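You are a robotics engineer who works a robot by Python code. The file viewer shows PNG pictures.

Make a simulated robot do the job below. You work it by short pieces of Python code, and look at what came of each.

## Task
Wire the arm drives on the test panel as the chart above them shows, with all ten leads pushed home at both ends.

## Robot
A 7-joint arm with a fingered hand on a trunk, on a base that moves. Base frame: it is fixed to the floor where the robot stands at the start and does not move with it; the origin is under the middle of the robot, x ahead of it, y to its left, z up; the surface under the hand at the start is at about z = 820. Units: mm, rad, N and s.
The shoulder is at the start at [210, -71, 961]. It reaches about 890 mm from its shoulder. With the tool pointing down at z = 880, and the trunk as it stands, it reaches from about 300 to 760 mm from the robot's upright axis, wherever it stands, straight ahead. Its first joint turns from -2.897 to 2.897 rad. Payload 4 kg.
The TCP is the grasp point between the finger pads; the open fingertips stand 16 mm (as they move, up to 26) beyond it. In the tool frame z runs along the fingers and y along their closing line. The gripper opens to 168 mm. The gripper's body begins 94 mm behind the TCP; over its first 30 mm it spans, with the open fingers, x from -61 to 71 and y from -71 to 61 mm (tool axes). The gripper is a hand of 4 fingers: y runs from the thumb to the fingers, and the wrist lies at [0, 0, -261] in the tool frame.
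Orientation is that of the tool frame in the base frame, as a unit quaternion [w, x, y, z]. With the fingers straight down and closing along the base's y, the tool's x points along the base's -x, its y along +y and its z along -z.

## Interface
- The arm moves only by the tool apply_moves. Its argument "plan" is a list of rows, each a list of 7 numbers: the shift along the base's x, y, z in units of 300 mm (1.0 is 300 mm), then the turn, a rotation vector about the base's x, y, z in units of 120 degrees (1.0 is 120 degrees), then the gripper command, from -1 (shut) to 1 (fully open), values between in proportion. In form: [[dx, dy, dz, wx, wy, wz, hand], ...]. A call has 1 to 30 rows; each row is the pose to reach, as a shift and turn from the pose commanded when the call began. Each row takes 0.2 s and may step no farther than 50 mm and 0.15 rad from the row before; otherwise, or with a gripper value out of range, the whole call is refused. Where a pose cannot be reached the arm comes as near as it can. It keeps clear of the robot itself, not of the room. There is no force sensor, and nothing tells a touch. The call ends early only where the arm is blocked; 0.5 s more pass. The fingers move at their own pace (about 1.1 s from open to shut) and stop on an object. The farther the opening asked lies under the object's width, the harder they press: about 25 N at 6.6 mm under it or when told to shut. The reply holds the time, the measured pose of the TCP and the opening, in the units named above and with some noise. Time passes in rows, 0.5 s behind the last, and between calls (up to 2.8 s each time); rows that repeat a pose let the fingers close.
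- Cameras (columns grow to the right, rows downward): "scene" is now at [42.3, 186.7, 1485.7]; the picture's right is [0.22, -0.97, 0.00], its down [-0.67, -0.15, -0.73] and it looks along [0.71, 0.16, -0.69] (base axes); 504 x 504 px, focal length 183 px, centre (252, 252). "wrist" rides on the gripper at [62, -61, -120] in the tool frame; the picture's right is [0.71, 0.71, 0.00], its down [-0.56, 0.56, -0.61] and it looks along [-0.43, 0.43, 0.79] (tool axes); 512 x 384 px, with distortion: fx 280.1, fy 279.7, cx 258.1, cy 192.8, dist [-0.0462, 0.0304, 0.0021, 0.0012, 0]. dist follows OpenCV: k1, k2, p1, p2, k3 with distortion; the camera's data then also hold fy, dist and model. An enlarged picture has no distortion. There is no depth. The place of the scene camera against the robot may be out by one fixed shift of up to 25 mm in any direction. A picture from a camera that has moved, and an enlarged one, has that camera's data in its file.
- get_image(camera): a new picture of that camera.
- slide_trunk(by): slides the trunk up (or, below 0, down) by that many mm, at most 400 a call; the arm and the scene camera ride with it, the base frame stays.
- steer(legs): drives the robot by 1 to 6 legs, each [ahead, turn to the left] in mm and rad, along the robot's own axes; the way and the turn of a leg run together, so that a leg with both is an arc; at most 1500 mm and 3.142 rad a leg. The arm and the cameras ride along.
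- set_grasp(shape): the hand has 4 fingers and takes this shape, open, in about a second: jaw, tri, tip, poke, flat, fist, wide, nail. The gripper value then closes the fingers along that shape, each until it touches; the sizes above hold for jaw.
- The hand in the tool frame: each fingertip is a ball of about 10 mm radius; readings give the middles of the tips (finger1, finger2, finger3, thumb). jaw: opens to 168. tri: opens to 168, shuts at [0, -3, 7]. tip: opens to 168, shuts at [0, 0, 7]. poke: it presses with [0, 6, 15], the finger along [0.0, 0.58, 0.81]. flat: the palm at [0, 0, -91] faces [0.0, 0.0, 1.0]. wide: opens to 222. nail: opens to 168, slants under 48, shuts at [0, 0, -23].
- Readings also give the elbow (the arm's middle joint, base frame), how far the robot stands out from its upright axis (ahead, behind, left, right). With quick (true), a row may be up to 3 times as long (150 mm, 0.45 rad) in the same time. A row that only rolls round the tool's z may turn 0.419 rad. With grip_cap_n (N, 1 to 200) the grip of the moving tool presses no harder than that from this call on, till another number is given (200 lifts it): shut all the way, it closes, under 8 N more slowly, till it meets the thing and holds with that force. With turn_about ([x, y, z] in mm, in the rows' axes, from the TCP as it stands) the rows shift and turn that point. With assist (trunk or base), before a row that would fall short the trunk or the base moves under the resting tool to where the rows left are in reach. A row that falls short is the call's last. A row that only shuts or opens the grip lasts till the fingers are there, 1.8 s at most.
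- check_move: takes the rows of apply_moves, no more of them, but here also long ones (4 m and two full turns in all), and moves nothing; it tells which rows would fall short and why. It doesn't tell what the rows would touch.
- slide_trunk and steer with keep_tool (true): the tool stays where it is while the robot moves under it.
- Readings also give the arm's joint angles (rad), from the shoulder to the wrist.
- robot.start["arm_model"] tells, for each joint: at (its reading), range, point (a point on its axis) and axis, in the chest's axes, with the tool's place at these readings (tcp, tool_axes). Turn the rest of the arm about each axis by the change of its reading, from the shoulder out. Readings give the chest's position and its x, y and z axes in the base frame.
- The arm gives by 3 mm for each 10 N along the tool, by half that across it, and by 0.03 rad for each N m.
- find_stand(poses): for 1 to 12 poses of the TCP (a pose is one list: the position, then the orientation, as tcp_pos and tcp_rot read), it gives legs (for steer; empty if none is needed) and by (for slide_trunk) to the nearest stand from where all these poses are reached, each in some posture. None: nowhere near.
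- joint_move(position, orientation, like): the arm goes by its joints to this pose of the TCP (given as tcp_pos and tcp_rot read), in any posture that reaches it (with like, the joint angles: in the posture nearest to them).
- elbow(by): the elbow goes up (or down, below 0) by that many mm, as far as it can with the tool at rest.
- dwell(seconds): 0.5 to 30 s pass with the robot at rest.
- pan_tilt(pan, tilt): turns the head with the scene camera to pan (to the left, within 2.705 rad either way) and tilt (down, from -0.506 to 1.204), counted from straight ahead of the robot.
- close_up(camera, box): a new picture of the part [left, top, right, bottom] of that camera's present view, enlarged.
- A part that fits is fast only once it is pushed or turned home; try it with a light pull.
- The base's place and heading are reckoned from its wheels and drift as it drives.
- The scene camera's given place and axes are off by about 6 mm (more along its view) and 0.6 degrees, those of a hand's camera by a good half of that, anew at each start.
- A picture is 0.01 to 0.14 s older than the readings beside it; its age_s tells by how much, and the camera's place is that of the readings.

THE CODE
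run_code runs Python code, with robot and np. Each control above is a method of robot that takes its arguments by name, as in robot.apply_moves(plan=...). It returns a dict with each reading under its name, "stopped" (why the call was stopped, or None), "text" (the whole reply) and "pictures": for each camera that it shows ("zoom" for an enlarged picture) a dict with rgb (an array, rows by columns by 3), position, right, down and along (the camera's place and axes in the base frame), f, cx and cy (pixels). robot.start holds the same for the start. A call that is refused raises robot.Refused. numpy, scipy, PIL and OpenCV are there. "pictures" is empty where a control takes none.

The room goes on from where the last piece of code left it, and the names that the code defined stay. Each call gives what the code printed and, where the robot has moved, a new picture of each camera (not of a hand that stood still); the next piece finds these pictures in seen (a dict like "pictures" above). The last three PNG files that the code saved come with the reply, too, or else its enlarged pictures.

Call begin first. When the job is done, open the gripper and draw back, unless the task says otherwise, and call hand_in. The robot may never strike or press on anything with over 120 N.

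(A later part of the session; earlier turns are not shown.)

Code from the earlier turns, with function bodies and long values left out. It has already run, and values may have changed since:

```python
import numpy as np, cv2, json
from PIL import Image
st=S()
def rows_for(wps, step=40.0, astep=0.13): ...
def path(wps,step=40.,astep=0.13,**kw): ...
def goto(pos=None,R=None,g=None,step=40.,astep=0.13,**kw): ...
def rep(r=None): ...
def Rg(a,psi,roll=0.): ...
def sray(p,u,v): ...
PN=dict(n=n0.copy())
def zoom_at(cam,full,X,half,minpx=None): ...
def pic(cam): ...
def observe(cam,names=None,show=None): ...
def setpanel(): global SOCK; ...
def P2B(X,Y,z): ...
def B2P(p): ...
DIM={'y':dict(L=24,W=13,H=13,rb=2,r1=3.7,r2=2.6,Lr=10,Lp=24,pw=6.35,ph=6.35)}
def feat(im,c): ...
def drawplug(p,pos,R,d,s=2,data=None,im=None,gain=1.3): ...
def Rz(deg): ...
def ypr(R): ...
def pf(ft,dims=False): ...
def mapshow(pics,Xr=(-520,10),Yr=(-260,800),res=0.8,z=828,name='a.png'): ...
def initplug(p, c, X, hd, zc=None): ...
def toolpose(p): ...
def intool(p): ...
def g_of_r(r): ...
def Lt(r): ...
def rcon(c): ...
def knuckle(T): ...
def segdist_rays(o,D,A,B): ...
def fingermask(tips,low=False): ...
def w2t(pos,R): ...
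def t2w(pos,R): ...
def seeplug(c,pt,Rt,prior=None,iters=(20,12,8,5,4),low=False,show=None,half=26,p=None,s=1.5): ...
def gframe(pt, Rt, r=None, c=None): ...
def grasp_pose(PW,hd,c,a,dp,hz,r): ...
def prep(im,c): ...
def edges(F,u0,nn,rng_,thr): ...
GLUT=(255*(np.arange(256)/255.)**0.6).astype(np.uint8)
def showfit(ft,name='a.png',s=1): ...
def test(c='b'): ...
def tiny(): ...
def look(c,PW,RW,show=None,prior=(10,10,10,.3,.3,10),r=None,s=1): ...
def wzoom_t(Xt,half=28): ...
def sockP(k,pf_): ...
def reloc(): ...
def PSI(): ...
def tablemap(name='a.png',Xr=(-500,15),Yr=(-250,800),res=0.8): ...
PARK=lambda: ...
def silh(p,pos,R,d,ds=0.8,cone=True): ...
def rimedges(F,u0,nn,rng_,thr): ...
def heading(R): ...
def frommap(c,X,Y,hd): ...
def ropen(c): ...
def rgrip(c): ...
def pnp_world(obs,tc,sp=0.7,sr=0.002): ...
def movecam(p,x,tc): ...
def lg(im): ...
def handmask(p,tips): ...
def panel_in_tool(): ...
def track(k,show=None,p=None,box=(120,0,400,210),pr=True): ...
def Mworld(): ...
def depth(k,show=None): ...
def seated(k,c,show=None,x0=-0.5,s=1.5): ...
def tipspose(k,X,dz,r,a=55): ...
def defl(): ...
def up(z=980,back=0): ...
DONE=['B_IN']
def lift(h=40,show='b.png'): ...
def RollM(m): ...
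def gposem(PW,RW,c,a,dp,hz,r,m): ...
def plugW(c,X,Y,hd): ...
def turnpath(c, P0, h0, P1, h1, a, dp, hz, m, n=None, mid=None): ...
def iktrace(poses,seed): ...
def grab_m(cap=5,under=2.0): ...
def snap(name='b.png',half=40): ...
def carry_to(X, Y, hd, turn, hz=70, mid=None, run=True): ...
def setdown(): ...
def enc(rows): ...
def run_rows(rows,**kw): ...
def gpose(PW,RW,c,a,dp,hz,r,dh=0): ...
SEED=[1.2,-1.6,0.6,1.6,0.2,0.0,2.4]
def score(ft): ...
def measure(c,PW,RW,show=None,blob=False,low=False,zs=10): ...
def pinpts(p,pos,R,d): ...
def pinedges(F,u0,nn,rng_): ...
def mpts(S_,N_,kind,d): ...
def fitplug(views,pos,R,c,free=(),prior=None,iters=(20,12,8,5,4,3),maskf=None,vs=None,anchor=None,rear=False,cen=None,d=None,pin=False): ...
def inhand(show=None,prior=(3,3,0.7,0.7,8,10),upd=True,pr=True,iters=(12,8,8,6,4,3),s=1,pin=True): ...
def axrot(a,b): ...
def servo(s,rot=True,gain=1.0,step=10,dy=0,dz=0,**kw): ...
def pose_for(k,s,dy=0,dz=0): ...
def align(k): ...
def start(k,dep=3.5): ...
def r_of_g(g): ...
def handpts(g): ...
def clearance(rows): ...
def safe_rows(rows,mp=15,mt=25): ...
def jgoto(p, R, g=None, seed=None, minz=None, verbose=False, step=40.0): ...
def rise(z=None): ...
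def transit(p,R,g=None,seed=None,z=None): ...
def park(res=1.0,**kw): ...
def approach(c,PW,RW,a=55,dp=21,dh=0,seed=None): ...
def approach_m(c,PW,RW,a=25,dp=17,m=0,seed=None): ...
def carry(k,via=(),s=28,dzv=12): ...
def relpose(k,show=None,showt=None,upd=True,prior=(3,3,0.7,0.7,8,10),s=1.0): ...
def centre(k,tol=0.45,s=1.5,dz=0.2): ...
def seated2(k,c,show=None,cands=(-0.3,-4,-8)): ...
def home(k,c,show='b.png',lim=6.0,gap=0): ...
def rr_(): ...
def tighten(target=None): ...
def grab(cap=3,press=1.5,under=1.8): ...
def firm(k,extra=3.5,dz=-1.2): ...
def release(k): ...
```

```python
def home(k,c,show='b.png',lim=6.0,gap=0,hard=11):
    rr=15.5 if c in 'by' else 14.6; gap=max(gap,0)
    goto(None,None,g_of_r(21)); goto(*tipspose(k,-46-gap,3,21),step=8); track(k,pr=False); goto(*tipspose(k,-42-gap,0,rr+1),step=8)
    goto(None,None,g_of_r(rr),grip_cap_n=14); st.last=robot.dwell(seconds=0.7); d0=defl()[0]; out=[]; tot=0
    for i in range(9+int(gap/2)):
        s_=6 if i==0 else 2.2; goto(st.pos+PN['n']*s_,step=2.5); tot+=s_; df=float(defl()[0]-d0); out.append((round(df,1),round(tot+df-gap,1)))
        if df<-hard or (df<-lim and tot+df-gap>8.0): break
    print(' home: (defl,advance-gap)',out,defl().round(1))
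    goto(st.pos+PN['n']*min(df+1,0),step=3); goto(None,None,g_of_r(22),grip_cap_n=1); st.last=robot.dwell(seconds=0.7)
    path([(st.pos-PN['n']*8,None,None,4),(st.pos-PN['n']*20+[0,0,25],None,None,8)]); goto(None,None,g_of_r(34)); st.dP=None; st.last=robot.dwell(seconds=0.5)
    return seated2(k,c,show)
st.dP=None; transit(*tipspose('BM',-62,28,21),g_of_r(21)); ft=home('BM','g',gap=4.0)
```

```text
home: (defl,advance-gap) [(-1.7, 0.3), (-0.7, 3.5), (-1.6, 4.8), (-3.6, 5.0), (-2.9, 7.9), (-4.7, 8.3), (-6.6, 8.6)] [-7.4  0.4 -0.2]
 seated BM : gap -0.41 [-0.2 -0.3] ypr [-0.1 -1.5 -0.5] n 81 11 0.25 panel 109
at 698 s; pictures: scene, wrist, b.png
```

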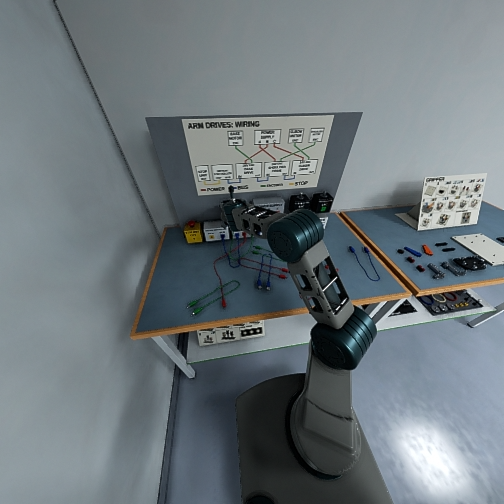

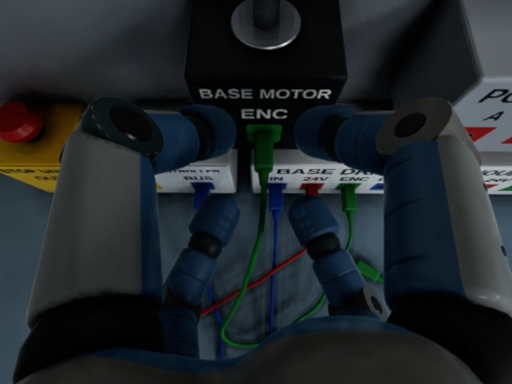

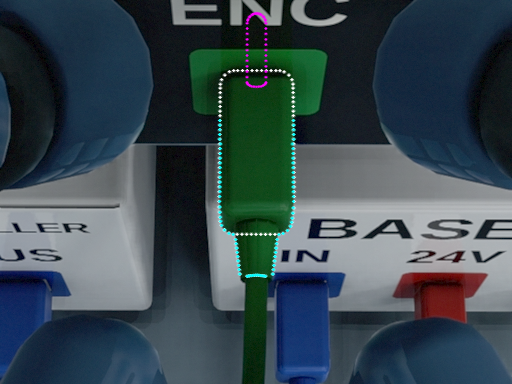

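```python
def touchdown(p,R,press=1.5):
    # p: pose where the tips should just touch; go down until the reading shows the touch
    b=[]; path([(p+[0,0,6],R,None,8)]); b.append(defl()[2]); goto(p+[0,0,3.5],R); b.append(defl()[2]); b=np.mean(b); dz=-press
    for i in range(4):
        goto(p+[0,0,dz],R,step=3); e=defl()[2]-b
        if e>1.1: break
        dz-=1.3
    print(' touchdown at %.1f, give %.1f'%(dz,e)); return dz,e
def grab(cap=3,under=1.8):
    pl=st.pl; c=pl['c']; ro=ropen(c)
    p,R=gpose(pl['P'],pl['R'],c,pl['a'],pl['dp'],9.4,ro,pl['dh'])
    dz,e=touchdown(p,R)
    path([(p+[0,0,dz-max(0,3.0-e)],R,g_of_r(rgrip(c)-under))],grip_cap_n=cap); st.last=robot.dwell(seconds=1.0)
    print(' shut:',st.last['opening'],rr_().round(1),'defl',defl().round(1)); tighten()
    Rn=Rz(heading(pl['R'])+pl['dh']); Pn=pl['P']+(Rn[:,0]-pl['R'][:,0])*pl['dp']
    pl['pt'],pl['Rt']=R.T@(Pn-(p-[0,0,1.5])),R.T@Rn; pl.pop('anchor',None)
    ft=inhand('a.png',prior=(5,5,3,0.3,0.3,10)); pl['anchor']=(ft['pos'],ft['R']); return ft
PW,RW=frommap('y',-152,77,-32)
print(iktrace([gpose(PW,RW,'y',55,19,10,26)],SEED))
ft=approach('y',PW,RW,dp=19); rep(); ft=grab(); ft=lift(40,'b.png')
```

```text
map: front at [-142.92   74.07  827.54] heading -31.9 n 115 / 127 0.21
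[[ 1.31 -1.47  0.89  1.55  0.56 -0.11  2.88  0.  ]]
 plug [-144.    72.2  830.2] ypr [-32.4   0.1   0.5] n 109 11 18 0.22 | defl [ 0.3  2.5 -1.3]
 plug [-143.4   72.6  829.9] ypr [-32.6   0.    0.1] n 106 11 18 0.12 | defl [-0.6  0.3 -1.3]
t 705.5 tcp [742.3, 131.1, 864.7] err [-0.62  0.3  -1.32] rerr(deg) [0.04 0.29 0.23] open 35.1 q [1.044, -1.173, 0.735, 1.794, 0.553, -0.187, 2.906] elbow [363.2, 237.9, 1218.8]
 touchdown at -1.5, give 1.3
 shut: 24.5 [17.4 21.5 20.8 18.4] defl [ 0.4  0.5 -1.4]
 in hand: pinch [-19.4  -0.3   2.7] tilt,yaw,roll [54.9  0.1  1.1] | tip [-116.7   55.9  829.8] ypr [-32.5  -0.1   1.1] n 76 11 4 19 0.32 | defl [ 0.4  0.5 -1.4]
 in hand: pinch [-19.5  -0.4   3.2] tilt,yaw,roll [53.6  0.3  0.2] | tip [-116.5   56.   870.3] ypr [-32.3  -1.4   0.2] n 83 11 6 24 0.27 | defl [ 0.6 -0.4 -0.7]
at 712 s; pictures: scene, wrist, a.png, b.png
```

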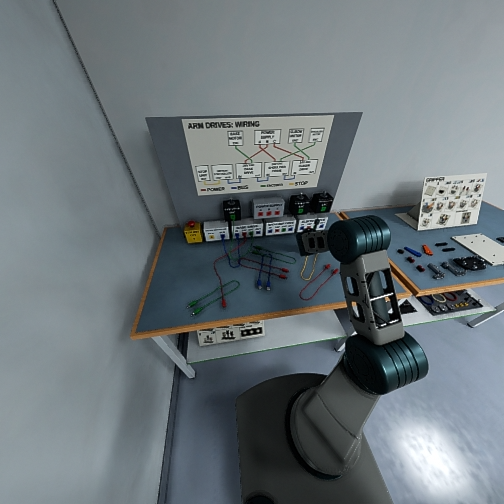

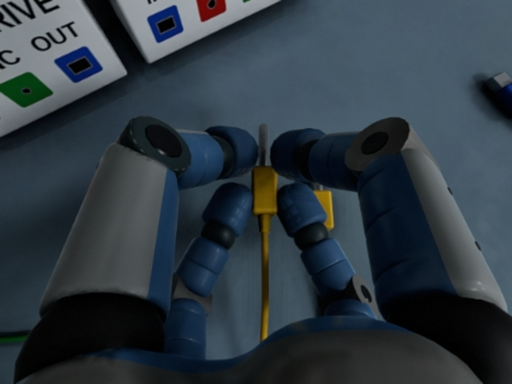

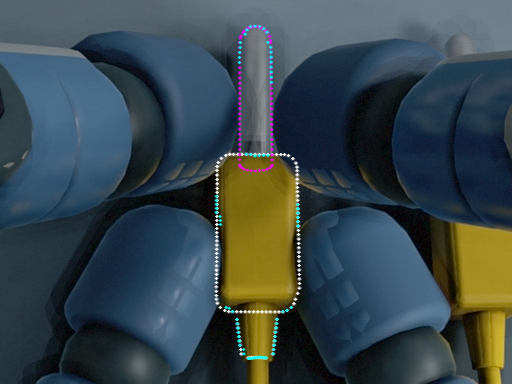

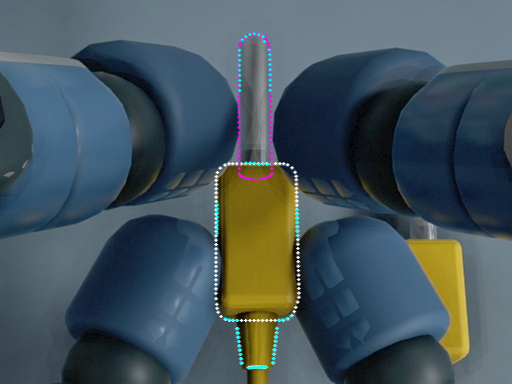

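```python
goto(None,None,None,grip_cap_n=8); st.last=robot.dwell(seconds=0.8); print(st.last['opening'],rr_())
W=[(P2B(-200,90,1000),Rg(60,-10)),(P2B(-200,75,1180),Rg(80,-5)),(P2B(-190,65,1380),Rg(105,-5))]
print(iktrace(W+[(P2B(-270,350,1380),Rg(105,25)),(P2B(-200,700,1380),Rg(105,40)),(P2B(-130,720,1300),Rg(95,40))],st.last['joint angles']))
safe_rows(rows_for([(p,R,None) for p,R in W],12,0.05)); st.last=robot.dwell(seconds=2); rep()
sc=pic('scene'); z_=zoom_at('scene',sc,st.pos-[0,0,290],330); Image.fromarray(GLUT[z_['rgb']]).resize((900,900),Image.LANCZOS).save('a.png')
```

```text
23.8 [10.2  21.6  20.9  14.12]
[[ 1.31 -1.28  0.3   1.98  0.18 -0.17  2.49  0.  ]
 [ 1.42 -1.27  0.09  1.89 -0.   -0.23  2.36  0.  ]
 [ 1.36 -1.17  0.08  1.6  -0.04 -0.37  2.35  0.  ]
 [ 1.29 -1.6  -0.19  1.88 -0.06 -0.39  2.35  0.  ]
 [ 0.5  -1.42  0.31  1.3   0.28 -0.3   2.37  0.  ]
 [ 0.42 -1.21  0.48  1.17  0.16 -0.16  2.37  0.  ]]
t 725.0 tcp [709.4, 114.3, 1378.2] err [-1.18  0.89 -1.8 ] rerr(deg) [-0.05  0.35 -0.05] open 23.8 q [1.347, -1.152, 0.07, 1.616, -0.051, -0.37, 2.347] elbow [174.1, 172.9, 1312.1]
at 725 s; pictures: scene, wrist, a.png
```

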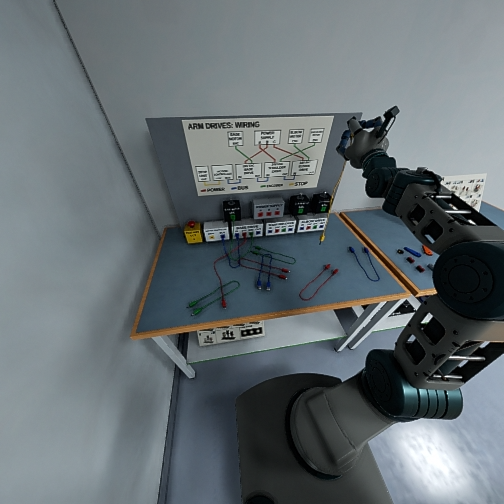

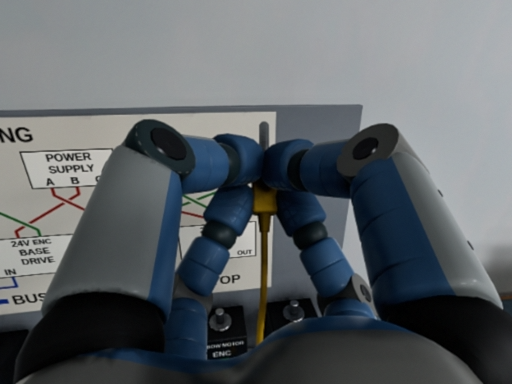

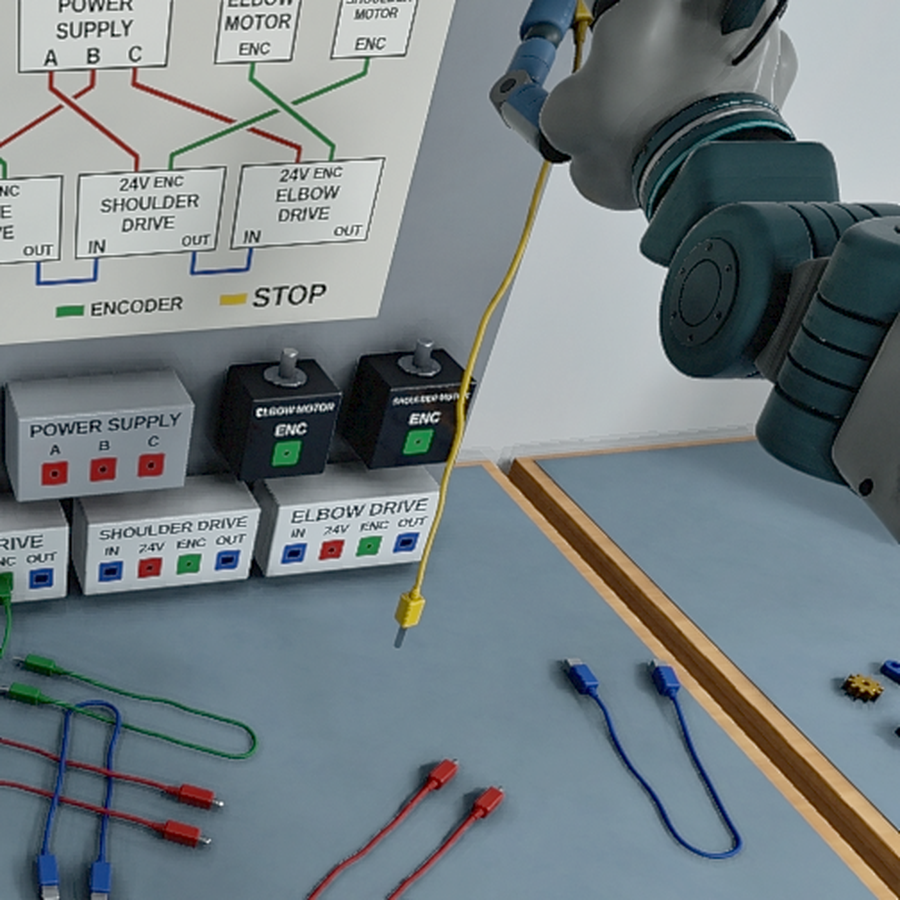

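```python
z_['scale']=900/504
def vert(p,u,v,xy):
    o,d=sray(p,u,v); t=(np.array(xy)-o[:2])@d[:2]/(d[:2]@d[:2]); return o+t*d
xy=(st.pos+st.R@(st.pl['pt']-st.pl['Rt'][:,0]*50))[:2]
tipw=vert(z_,398,646,xy); print(B2P(tipw),st.pos[2]-tipw[2]); HANG=st.pos[2]-tipw[2]
zc=max(1380,820+HANG+65)
W=[(P2B(-260,130,zc),Rg(105,5)),(P2B(-265,350,zc),Rg(105,25)),(P2B(-260,600,zc),Rg(105,35)),(P2B(-170,710,zc),Rg(105,35)),(P2B(-110,720,zc),Rg(105,30))]
print(iktrace(W,st.last['joint angles']))
safe_rows(rows_for([(p,R,None) for p,R in W],12,0.05)); st.last=robot.dwell(seconds=3); rep()
sc=pic('scene'); z_=zoom_at('scene',sc,st.pos-[0,0,420],250); Image.fromarray(GLUT[z_['rgb']]).resize((756,756),Image.LANCZOS).save('a.png'); z_['scale']=1.5
```

```text
[-200.21   60.5   907.53] 472.4703616568065
[[ 1.48 -1.28 -0.13  1.83 -0.24 -0.39  2.32  0.  ]
 [ 1.26 -1.57 -0.19  1.89 -0.08 -0.39  2.35  0.  ]
 [ 0.8  -1.76  0.07  1.61  0.43 -0.37  2.41  0.  ]
 [ 0.42 -1.36  0.41  1.16  0.38 -0.26  2.36  0.  ]
 [ 0.24 -1.1   0.55  0.94  0.39 -0.19  2.32  0.  ]]
t 743.0 tcp [744.9, 773.1, 1377.8] err [-0.99  0.76 -2.2 ] rerr(deg) [0.03 0.09 0.19] open 23.8 q [0.192, -1.045, 0.518, 0.993, 0.38, -0.206, 2.334] elbow [333.8, 444.1, 1259.8]
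at 743 s; pictures: scene, wrist, a.png
```

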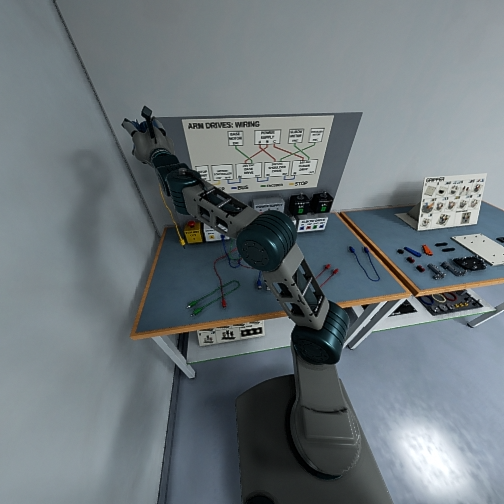

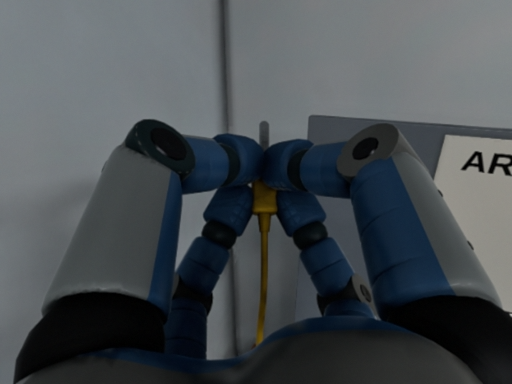

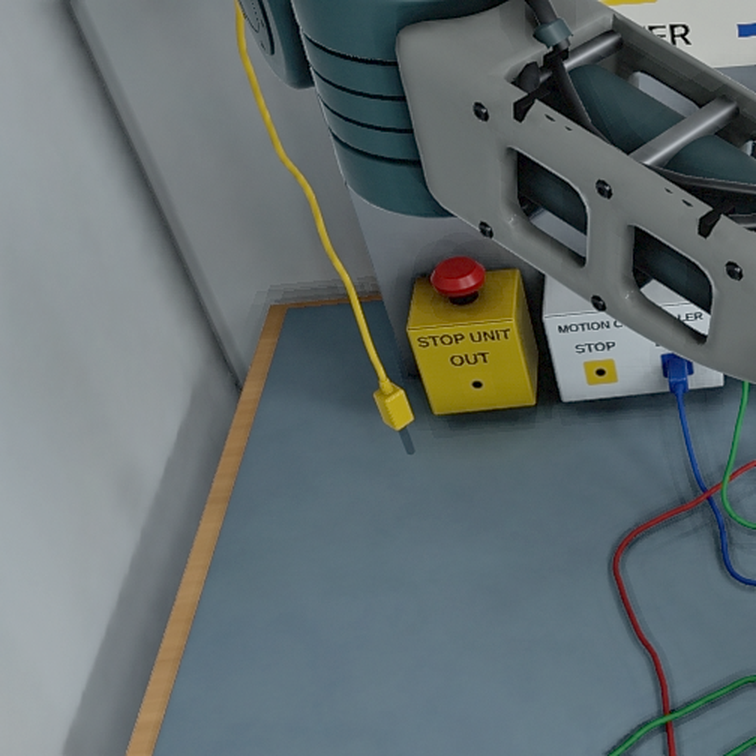

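```python
W=[(P2B(-110,720,1300),Rg(105,30)),(P2B(-135,718,1288),Rg(105,30)),(P2B(-180,712,1255),Rg(100,30)),(P2B(-235,705,1205),Rg(92,30)),(P2B(-290,690,1150),Rg(85,30))]
safe_rows(rows_for([(p,R,None) for p,R in W],8,0.04)); st.last=robot.dwell(seconds=1); rep()
sc=pic('scene'); z_=zoom_at('scene',sc,P2B(-150,690,860),230); Image.fromarray(GLUT[z_['rgb']]).resize((756,756),Image.LANCZOS).save('a.png')
```

```text
t 754.3 tcp [567.8, 731.4, 1150.8] err [-0.54  1.23  0.8 ] rerr(deg) [0.08 0.01 0.26] open 23.8 q [0.496, -1.827, 0.319, 1.845, 0.916, -0.295, 2.819] elbow [241.4, 383.0, 1285.3]
at 754 s; pictures: scene, wrist, a.png
```

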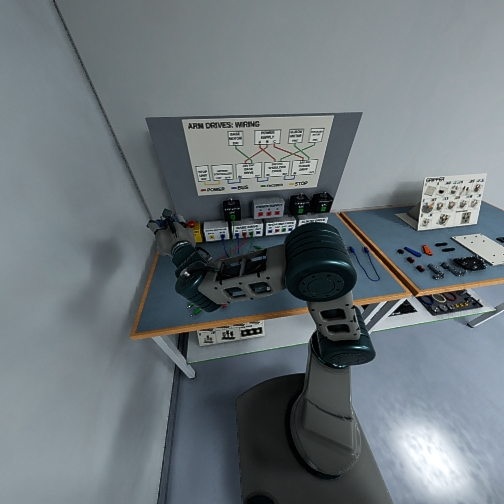

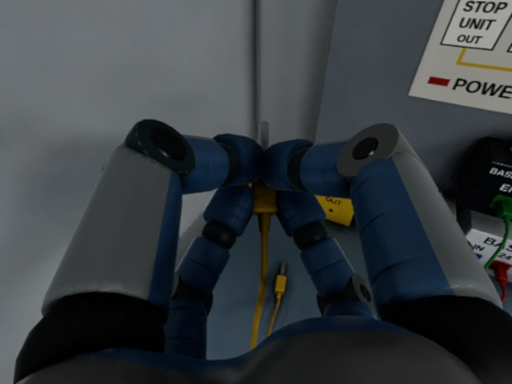

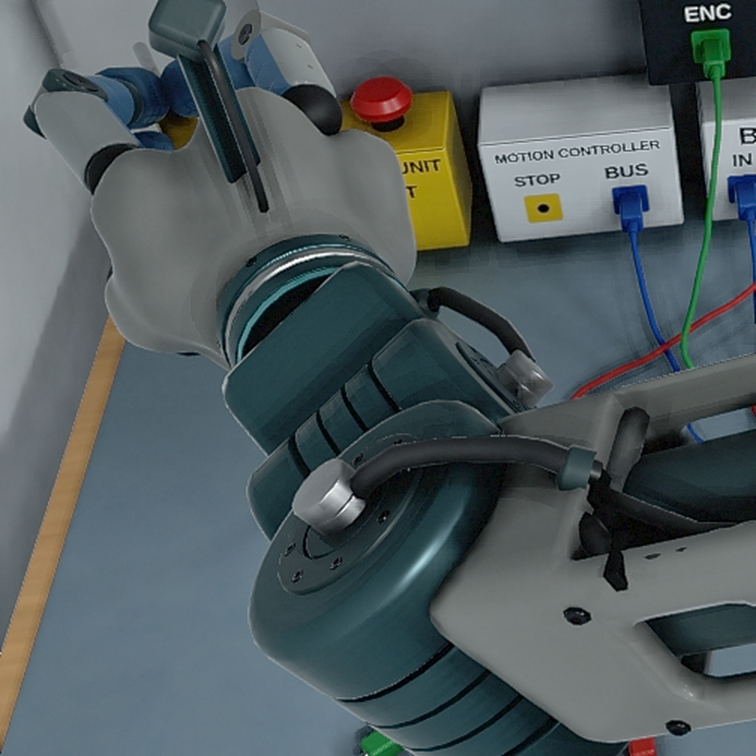

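```python
W=[(P2B(-290,640,1080),Rg(72,22)),(P2B(-220,605,1000),Rg(60,12)),(P2B(-125,592,915),Rg(55,4))]
safe_rows(rows_for([(p,R,None) for p,R in W],10,0.04))
goto(None,None,None,grip_cap_n=3); st.last=robot.dwell(seconds=1); print(st.last['opening'],rr_())
ft=inhand('b.png'); rel=carry('MC_STOP',s=22); rel=align('MC_STOP')
```

```text
23.3 [15.9 22.6 20.9 18.4]
 in hand: pinch [-20.7  -0.7   2.9] tilt,yaw,roll [52.9 -0.7  1.8] | tip [-78.1 591.5 898. ] ypr [-0.6 -2.1  1.9] n 74 11 2 25 0.21 | defl [ 0.6  0.9 -0.8]
 tip-hole [-23.29   3.22   1.35] ypr [ 1.5 -0.4  0.7] | pinch [-20.4  -1.    2.5] n 79 11 3 25 0.21 | panel 131 defl [-1.1  1.1  1.4]
 tip-hole [-9.49  1.03 -1.33] ypr [0.3 0.4 2.1] | pinch [-20.4  -0.9   2.6] n 80 11 3 25 0.32 | panel 129 defl [ 0.1  1.5 -0.9]
 tip-hole [-4.97 -0.89  0.02] ypr [ 0.2 -0.5  1.8] | pinch [-20.4  -0.9   3.1] n 80 11 2 24 0.27 | panel 132 defl [-1.   0.2 -0.9]
 tip-hole [-1.46 -0.27 -0.53] ypr [ 0.2 -0.5  1.5] | pinch [-20.4  -0.9   3.3] n 78 11 4 19 0.28 | panel 124 defl [ 0.7  1.  -1.5]
at 768 s; pictures: scene, wrist, b.png, c.png
```

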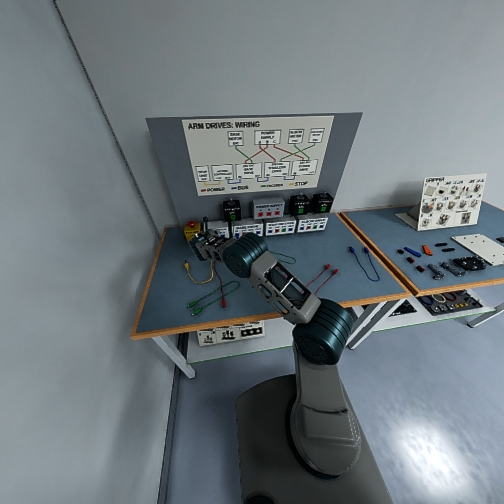

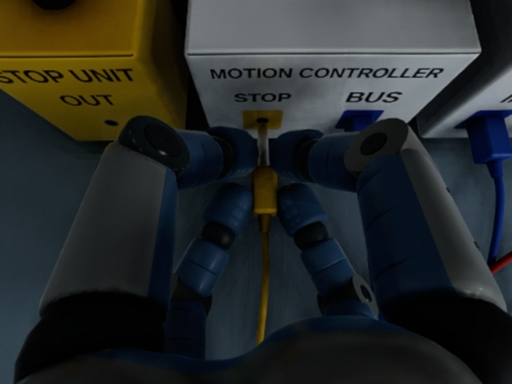

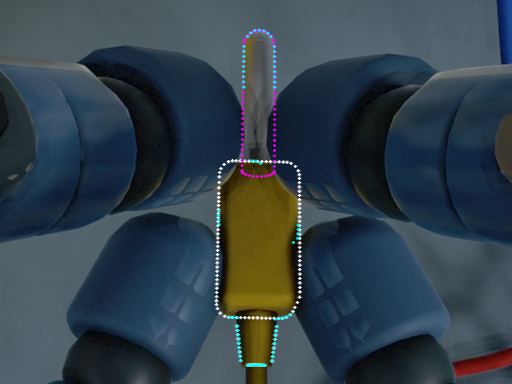

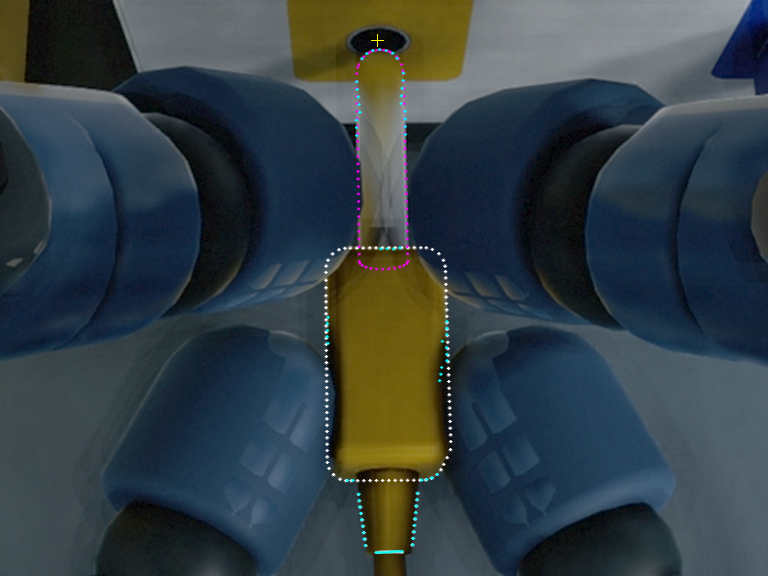

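```python
def slide(k,upto):
    while st.rel['tip'][0]<upto-1:
        x0=st.rel['tip'][0]; s_=min(5,upto-x0); goto(st.pos+PN['n']*s_,step=2); relpose(k,'a.png',s=1.2)
        if st.rel['tip'][0]-x0<s_-1.8: break
if centre('MC_STOP'): rel=start('MC_STOP',5); slide('MC_STOP',20)
```

```text
tip-hole [-1.71 -0.09 -0.43] ypr [ 0.2 -0.5  1.6] | pinch [-20.4  -0.9   3.3] n 78 11 4 19 0.32 | panel 124 defl [ 0.5  0.9 -1.9]
 tip-hole [-1.61 -0.27  0.25] ypr [ 0.2 -0.3  1.8] | pinch [-20.4  -0.9   3.3] n 79 11 4 19 0.32 | panel 126 defl [-0.3  0.6 -1.1]
  (weak fit: pitch kept)
 tip-hole [ 5.69 -0.31  0.76] ypr [-0.2 -0.4 -0.8] | pinch [-20.6  -1.    3.2] n 76 11 2 16 0.35 | panel 103 defl [-0.1  2.6 -0.5]
  (weak fit: pitch kept)
 tip-hole [ 9.91 -0.15 -0.25] ypr [ 0.3 -0.3  0.8] | pinch [-20.5  -0.9   3.4] n 63 11 4 9 0.24 | panel 90 defl [-0.5  0.7 -1.1]
  (weak fit: pitch kept)
 tip-hole [11.85 -0.14 -0.41] ypr [ 0.6 -0.3 -1. ] | pinch [-17.   -0.6   3.4] n 61 0 7 11 0.17 | panel 65 defl [ 0.1  1.1 -1.9]
at 772 s; pictures: scene, wrist, a.png
```

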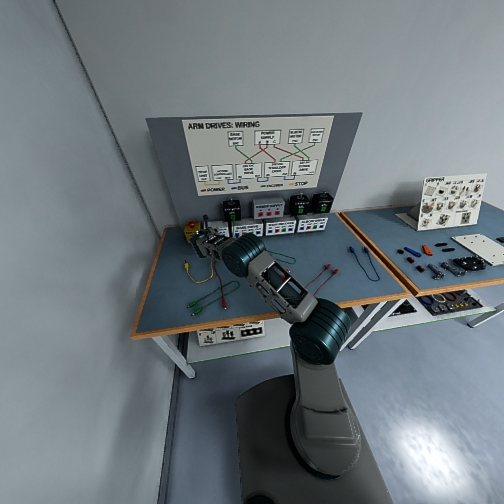

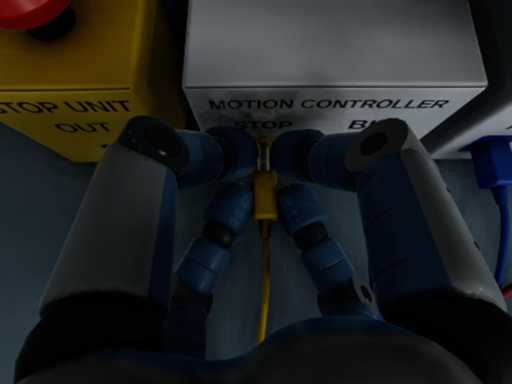

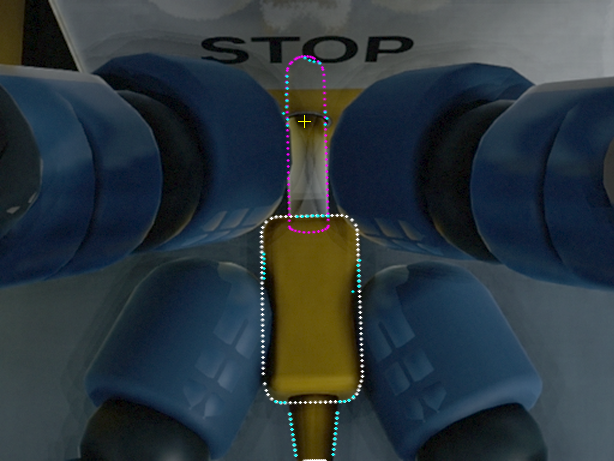

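```python
firm('MC_STOP',extra=-4.5); release('MC_STOP'); ft=seated2('MC_STOP','y','a.png',cands=(-2,-6,-10,-14))
if 0<st.gap<14 and ft['nrim']>5: ft=home('MC_STOP','y',gap=st.gap)
```

```text
firm: 23.1 [ 8.5 19.4 19.1 11.8] defl [-0.8  0.8 -1.2]
  push [(3.0, [-0.3, 1.0, -0.6]), (6.0, [-1.4, 0.8, -0.1]), (9.0, [-1.3, 2.6, -0.5]), (12.0, [-4.2, 1.1, -1.4]), (14.7, [-1.9, 1.2, -2.4])] advance 12.6 of 18.2
 open: 36.0 [27.7 28.  26.9 26.4]
 seated MC_STOP : gap 6.64 [-0.1 -0.1] ypr [ 0.3 -1.3  1.6] n 105 11 0.13 panel 71
 home: (defl,advance-gap) [(-1.4, np.float64(-2.1)), (-3.6, np.float64(-2.0)), (-3.1, np.float64(0.6)), (-4.4, np.float64(1.6)), (-4.6, np.float64(3.6)), (-6.6, np.float64(3.8)), (-5.8, np.float64(6.7)), (-6.9, np.float64(7.9)), (-8.9, np.float64(8.1))] [-7.6  1.4 -0.3]
 seated MC_STOP : gap -0.16 [-0.  0.] ypr [-0.3  0.3  2.4] n 88 11 0.21 panel 76
at 799 s; pictures: scene, wrist, a.png, b.png
```

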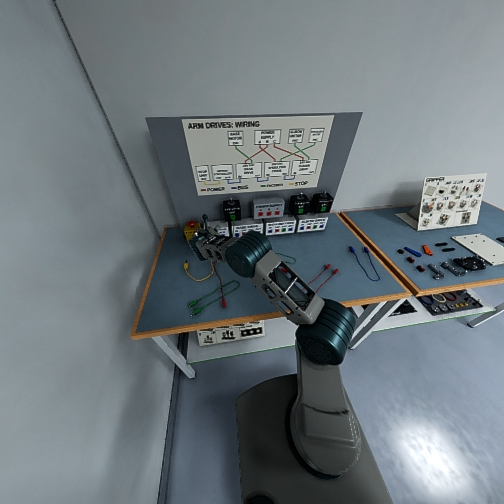

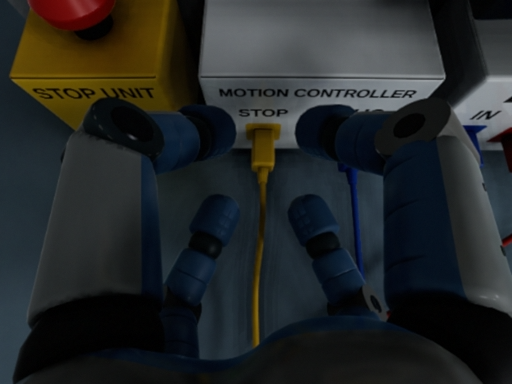

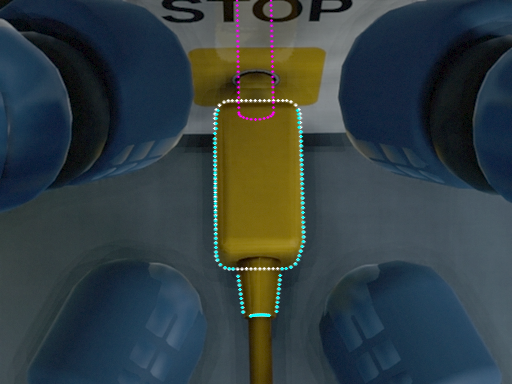

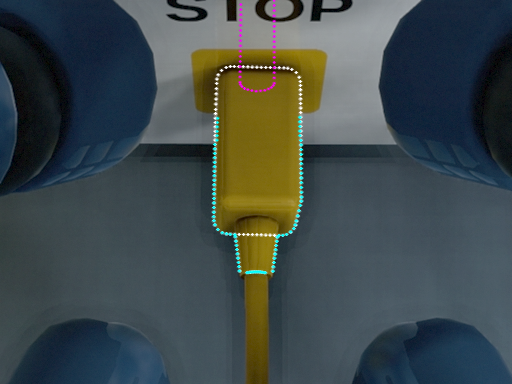

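```python
DONE.append('MC_STOP'); park(0.8,Xr=(-480,15),Yr=(400,860))
```

```text
at 807 s; pictures: scene, wrist, a.png
```

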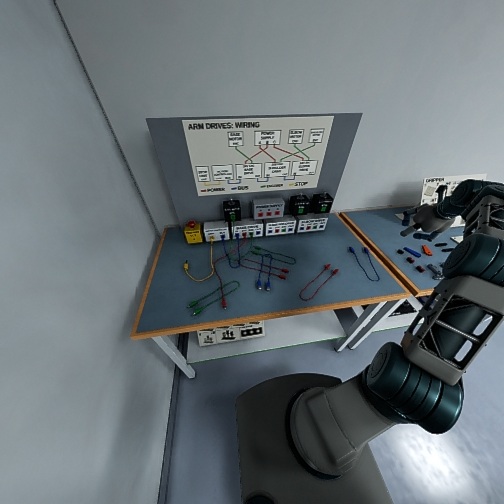

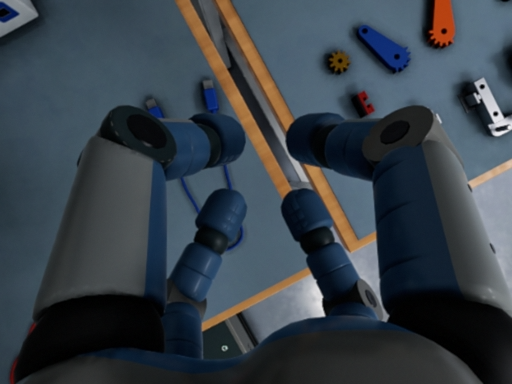

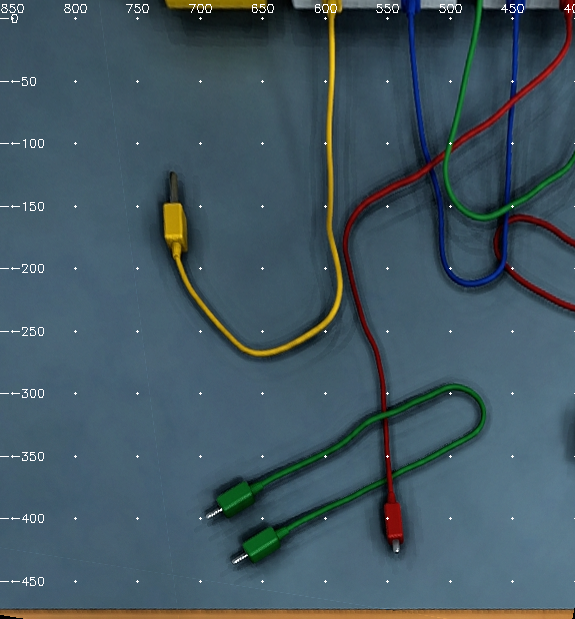

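```python
PW,RW=frommap('y',-166,720,2)
print(iktrace([gpose(PW,RW,'y',55,21,10,26),tipspose('STOP_OUT',-21,3,21)],SEED))
ft=approach('y',PW,RW,dp=21); rep(); ft=grab(); ft=lift(45,None); rel=carry('STOP_OUT',s=22); rel=align('STOP_OUT'); rep()
```

```text
map: front at [-152.88  720.66  827.55] heading 2.4 n 117 / 129 0.27
[[ 0.19 -1.31  1.15  1.05  0.83  0.23  2.92  0.  ]
 [-0.13 -0.63  1.29  0.63  0.64  0.34  2.61  0.  ]]
 plug [-151.5  719.1  828.2] ypr [2.4 0.1 0.5] n 109 11 18 0.24 | defl [-1.  -0.1 -0.7]
 plug [-152.6  718.7  828.3] ypr [ 2.1  0.1 -0. ] n 105 11 18 0.16 | defl [ 0.5  0.9 -0.7]
t 814.6 tcp [688.1, 767.7, 863.4] err [ 0.41  0.93 -0.68] rerr(deg) [ 0.01  0.18 -0.08] open 33.7 q [0.106, -1.211, 1.052, 1.192, 0.81, 0.201, 2.944] elbow [332.4, 554.3, 1148.7]
 touchdown at -2.8, give 2.3
 shut: 19.8 [18.8 21.8 21.1 20.6] defl [0.7 1.  0.9]
 in hand: pinch [-21.6  -1.    1.8] tilt,yaw,roll [54.8 -0.2  0. ] | tip [-120.9  719.9  827.8] ypr [ 2.  -0.2  0. ] n 67 11 2 11 0.16 | defl [0.7 1.  0.9]
  (weak fit: pitch kept)
 in hand: pinch [-21.   -0.3   3. ] tilt,yaw,roll [54.6  0.1  0.4] | tip [-120.6  720.2  872.7] ypr [ 2.2 -0.4  0.4] n 67 0 7 22 0.40 | defl [ 1.2  0.3 -1. ]
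 tip-hole [-22.26   0.53   0.3 ] ypr [ 0.2 -1.2 -0.4] | pinch [-20.8  -0.3   2.9] n 80 6 6 25 0.27 | panel 77 defl [0.7 0.2 1.3]
 tip-hole [-10.86   0.82   0.33] ypr [0.6 0.1 0.1] | pinch [-20.8  -0.3   2.7] n 79 7 8 22 0.30 | panel 77 defl [-0.2  0.8 -0.4]
 tip-hole [-3.57 -0.3  -1.65] ypr [0.5 1.  0.1] | pinch [-21.   -0.3   2.8] n 78 5 6 24 0.33 | panel 77 defl [ 0.4 -0.8 -1.3]
 tip-hole [-2.5  -0.54  0.68] ypr [ 0.1  0.3 -0.1] | pinch [-21.   -0.3   2.9] n 78 7 6 19 0.29 | panel 77 defl [ 0.4  0.5 -0.5]
t 826.5 tcp [808.4, 740.8, 880.6] err [ 0.41  0.49 -0.49] rerr(deg) [ 0.04 -0.04  0.08] open 19.6 q [-0.063, -0.763, 1.162, 0.864, 0.661, 0.295, 2.698] elbow [396.5, 555.4, 1122.8]
at 827 s; pictures: scene, wrist, a.png, c.png
```

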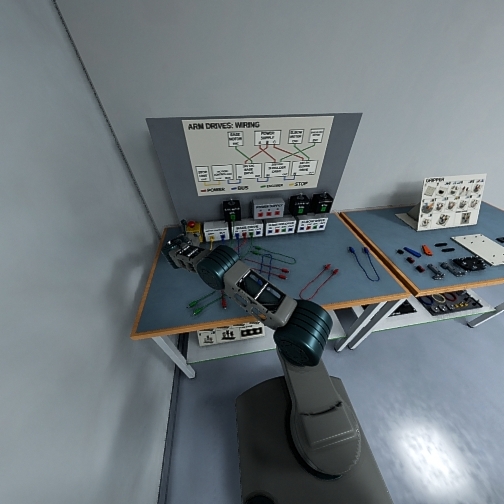

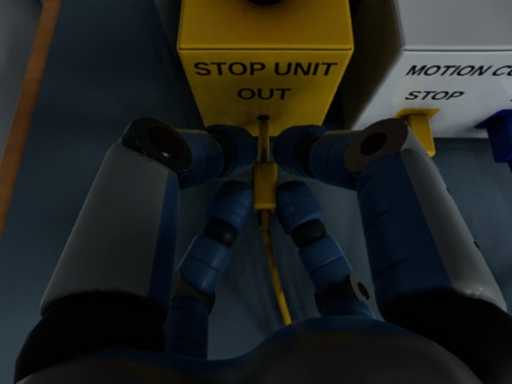

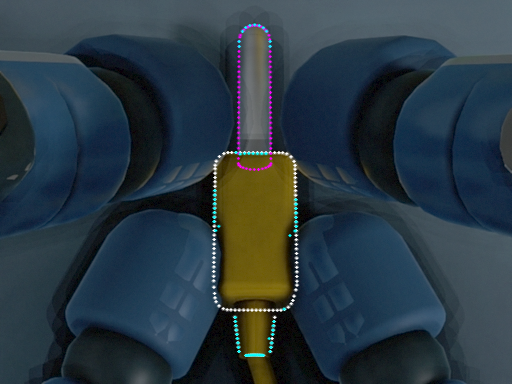

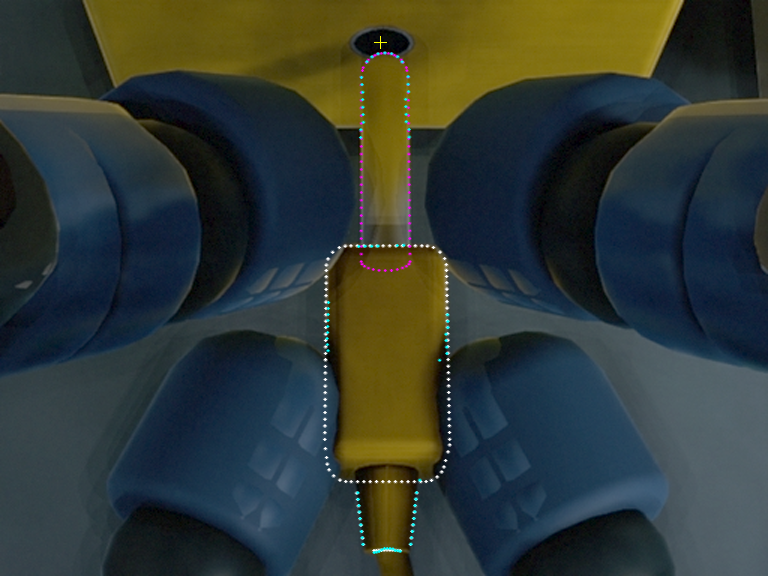

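```python
assert centre('STOP_OUT')
rel=start('STOP_OUT',5); assert st.rel['tip'][0]>3.5
slide('STOP_OUT',10)
firm('STOP_OUT',extra=-3); release('STOP_OUT'); ft=seated2('STOP_OUT','y','b.png',cands=(-2,-6,-10,-14))
```

```text
tip-hole [-1.42 -0.45  0.52] ypr [0.  0.2 0.5] | pinch [-21.1  -0.3   3.2] n 74 10 5 20 0.33 | panel 72 defl [-0.8 -1.1 -0.7]
 tip-hole [-1.17 -0.31  0.39] ypr [0.1 0.1 0.3] | pinch [-21.1  -0.3   3.3] n 75 8 5 21 0.29 | panel 73 defl [-0.7 -1.3 -0.5]
 tip-hole [ 5.05 -0.04  0.26] ypr [-0.5  0.6  0.2] | pinch [-20.9  -0.2   2.9] n 68 9 3 17 0.27 | panel 67 defl [1.3 0.7 0.7]
  (weak fit: pitch kept)
 tip-hole [ 9.36 -0.23  0.63] ypr [-0.   0.6 -0.1] | pinch [-20.7  -0.3   2.9] n 56 8 1 10 0.29 | panel 65 defl [ 0.4 -0.1 -1.1]
 firm: 16.3 [ 7.7 19.  20.  10. ] defl [0.8 0.1 0.3]
  push [(3.0, [-0.9, -0.3, -0.1]), (6.0, [-1.5, 0.2, 0.1]), (9.0, [-2.2, 0.5, -1.8]), (12.0, [-3.3, 0.7, -1.2]), (15.0, [-4.3, 0.1, -0.4]), (18.0, [-6.5, 1.5, -1.4])] advance 11.1 of 20.6
 open: 35.9 [28.  27.5 28.5 27.2]
 seated STOP_OUT : gap 10.08 [-0.4  0.1] ypr [ 0.2 -1.2 -0.5] n 92 10 0.11 panel 67
at 842 s; pictures: scene, wrist, a.png, b.png
```

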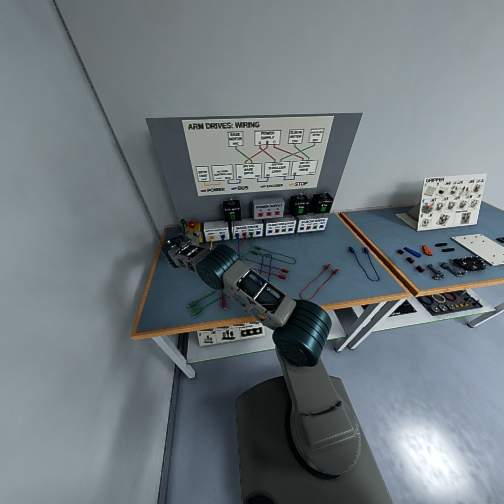

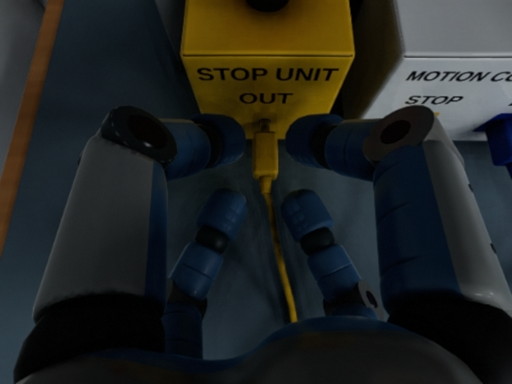

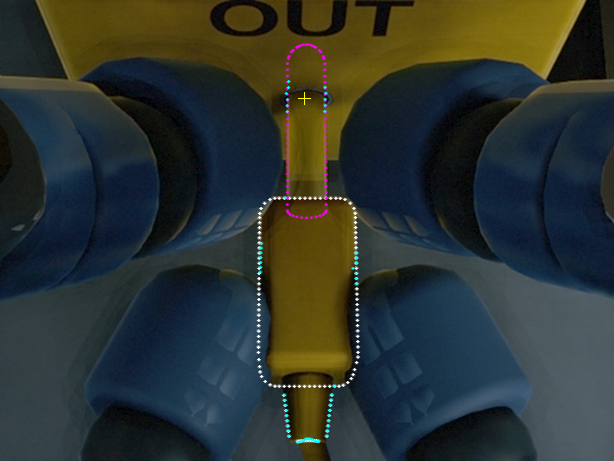

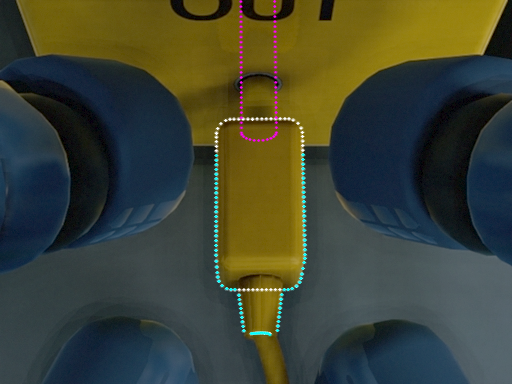

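```python
ft=home('STOP_OUT','y',gap=float(st.gap),hard=12); DONE.append('STOP_OUT'); park(0.9)
```

```text
home: (defl,advance-gap) [(-0.0, -4.1), (-0.6, -2.5), (-2.9, -2.6), (-5.2, -2.7), (-5.0, -0.3), (-3.3, 3.6), (-5.2, 3.9), (-3.1, 8.2), (-4.9, 8.6), (-6.8, 8.9)] [-7.2  0.3  0. ]
 seated STOP_OUT : gap 0.02 [-0.1  0.1] ypr [-0.7 -0.7 -2. ] n 71 11 0.13 panel 58
at 866 s; pictures: scene, wrist, b.png, a.png
```

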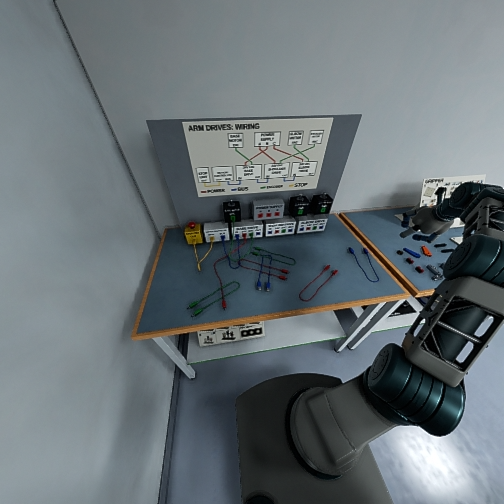

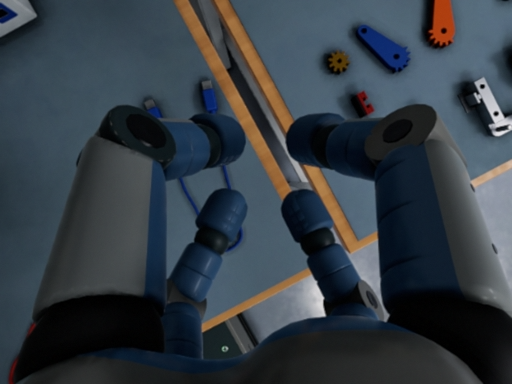

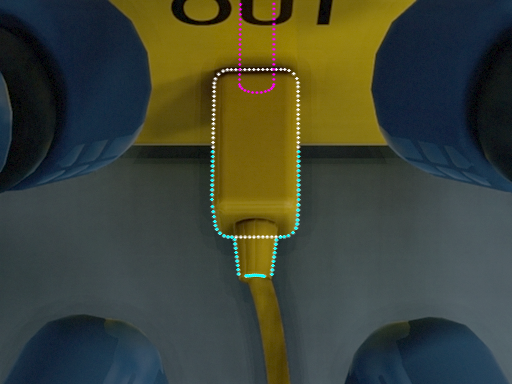

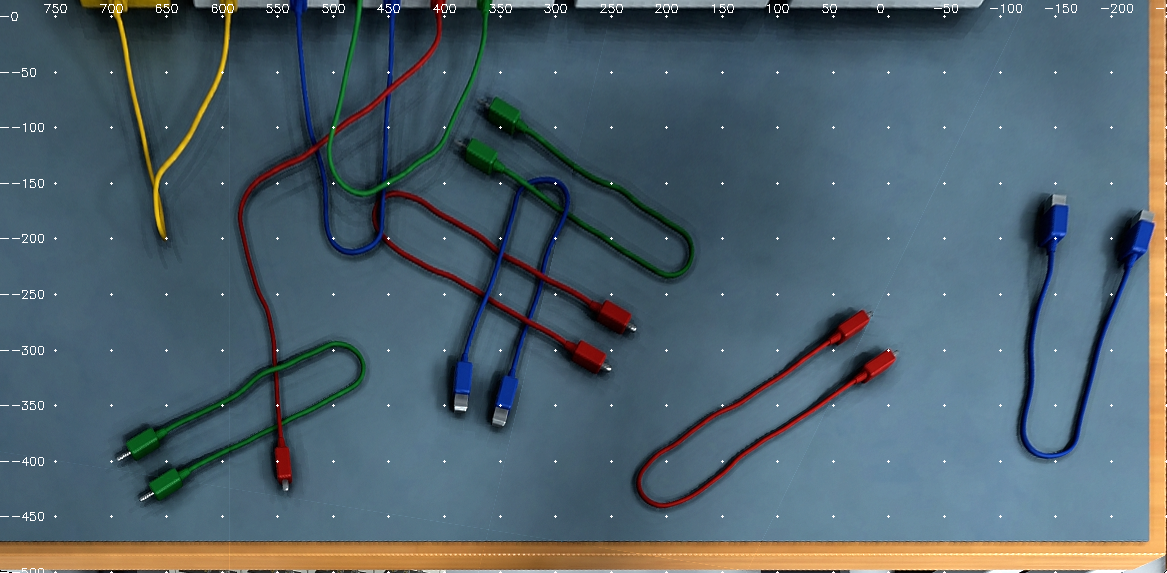

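```python
def setdown():
    pl=st.pl; c=pl['c']; p,R=gposem(pl['P'],pl['R'],c,pl['a'],pl['dp'],9.8,rgrip(c),pl['m'])
    path([(p+[0,0,6],R,None,10),(p,R,None,3)]); d1=defl()
    goto(None,None,None,grip_cap_n=1); st.last=robot.dwell(seconds=0.5)
    goto(p+[0,0,4.5*np.sin(np.radians(pl['a']))],None,g_of_r(ropen(c)+1)); st.last=robot.dwell(seconds=1.0); print(' set down: defl',d1.round(1),'open',st.last['opening'],rr_().round(1))
    path([(p+[0,0,15],R,None,6),(p+[0,0,70],R,None,15)])
PW,RW=frommap('b',-187,-150,-3)
ft=approach('b',PW,RW,dp=21); rep(); ft=grab(); ft=lift(30,None)
ok=carry_to(-120,128,0,0,hz=45); setdown(); B3L=(st.pl['P'],st.pl['R'])
park(0.8,Xr=(-480,15),Yr=(-260,260))
```

```text
map: front at [-174.41 -148.86  827.54] heading -5.8 n 110 / 133 0.26
 plug [-172.9 -148.   827.6] ypr [-5.2  0.6  2.2] n 94 11 18 0.17 | defl [-1.4 -1.1 -0. ]
 plug [-172.9 -147.9  829.1] ypr [-5.8  0.1  0. ] n 102 7 18 0.27 | defl [-2.4 -0.4 -0.9]
t 871.2 tcp [722.9, -98.1, 862.4] err [-2.34 -0.52 -0.9 ] rerr(deg) [-0.05 -0.04  0.09] open 36.4 q [1.445, -0.726, 1.047, 1.189, -0.511, 0.045, 1.977] elbow [297.2, 25.2, 1154.1]
 touchdown at -1.5, give 2.4
 shut: 27.0 [20.6 21.8 22.  18.6] defl [-1.4 -0.9  0.1]
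 in hand: pinch [-20.   -0.1   3.9] tilt,yaw,roll [55.   0.4  0. ] | tip [-161.5 -148.9  828. ] ypr [-5.4  0.   0. ] n 49 11 10 0 0.21 | defl [-1.4 -0.9  0.1]
 in hand: pinch [-19.9  -0.3   3.8] tilt,yaw,roll [54.3  0.3  0.2] | tip [-161.5 -148.7  858.5] ypr [-5.5 -0.7  0.2] n 63 11 11 0 0.25 | defl [-0.9 -1.8 -0.1]
 set down: defl [-0.8 -0.7  0.7] open 36.7 [27.9 27.6 26.9 27.9]
at 896 s; pictures: scene, wrist, a.png
```

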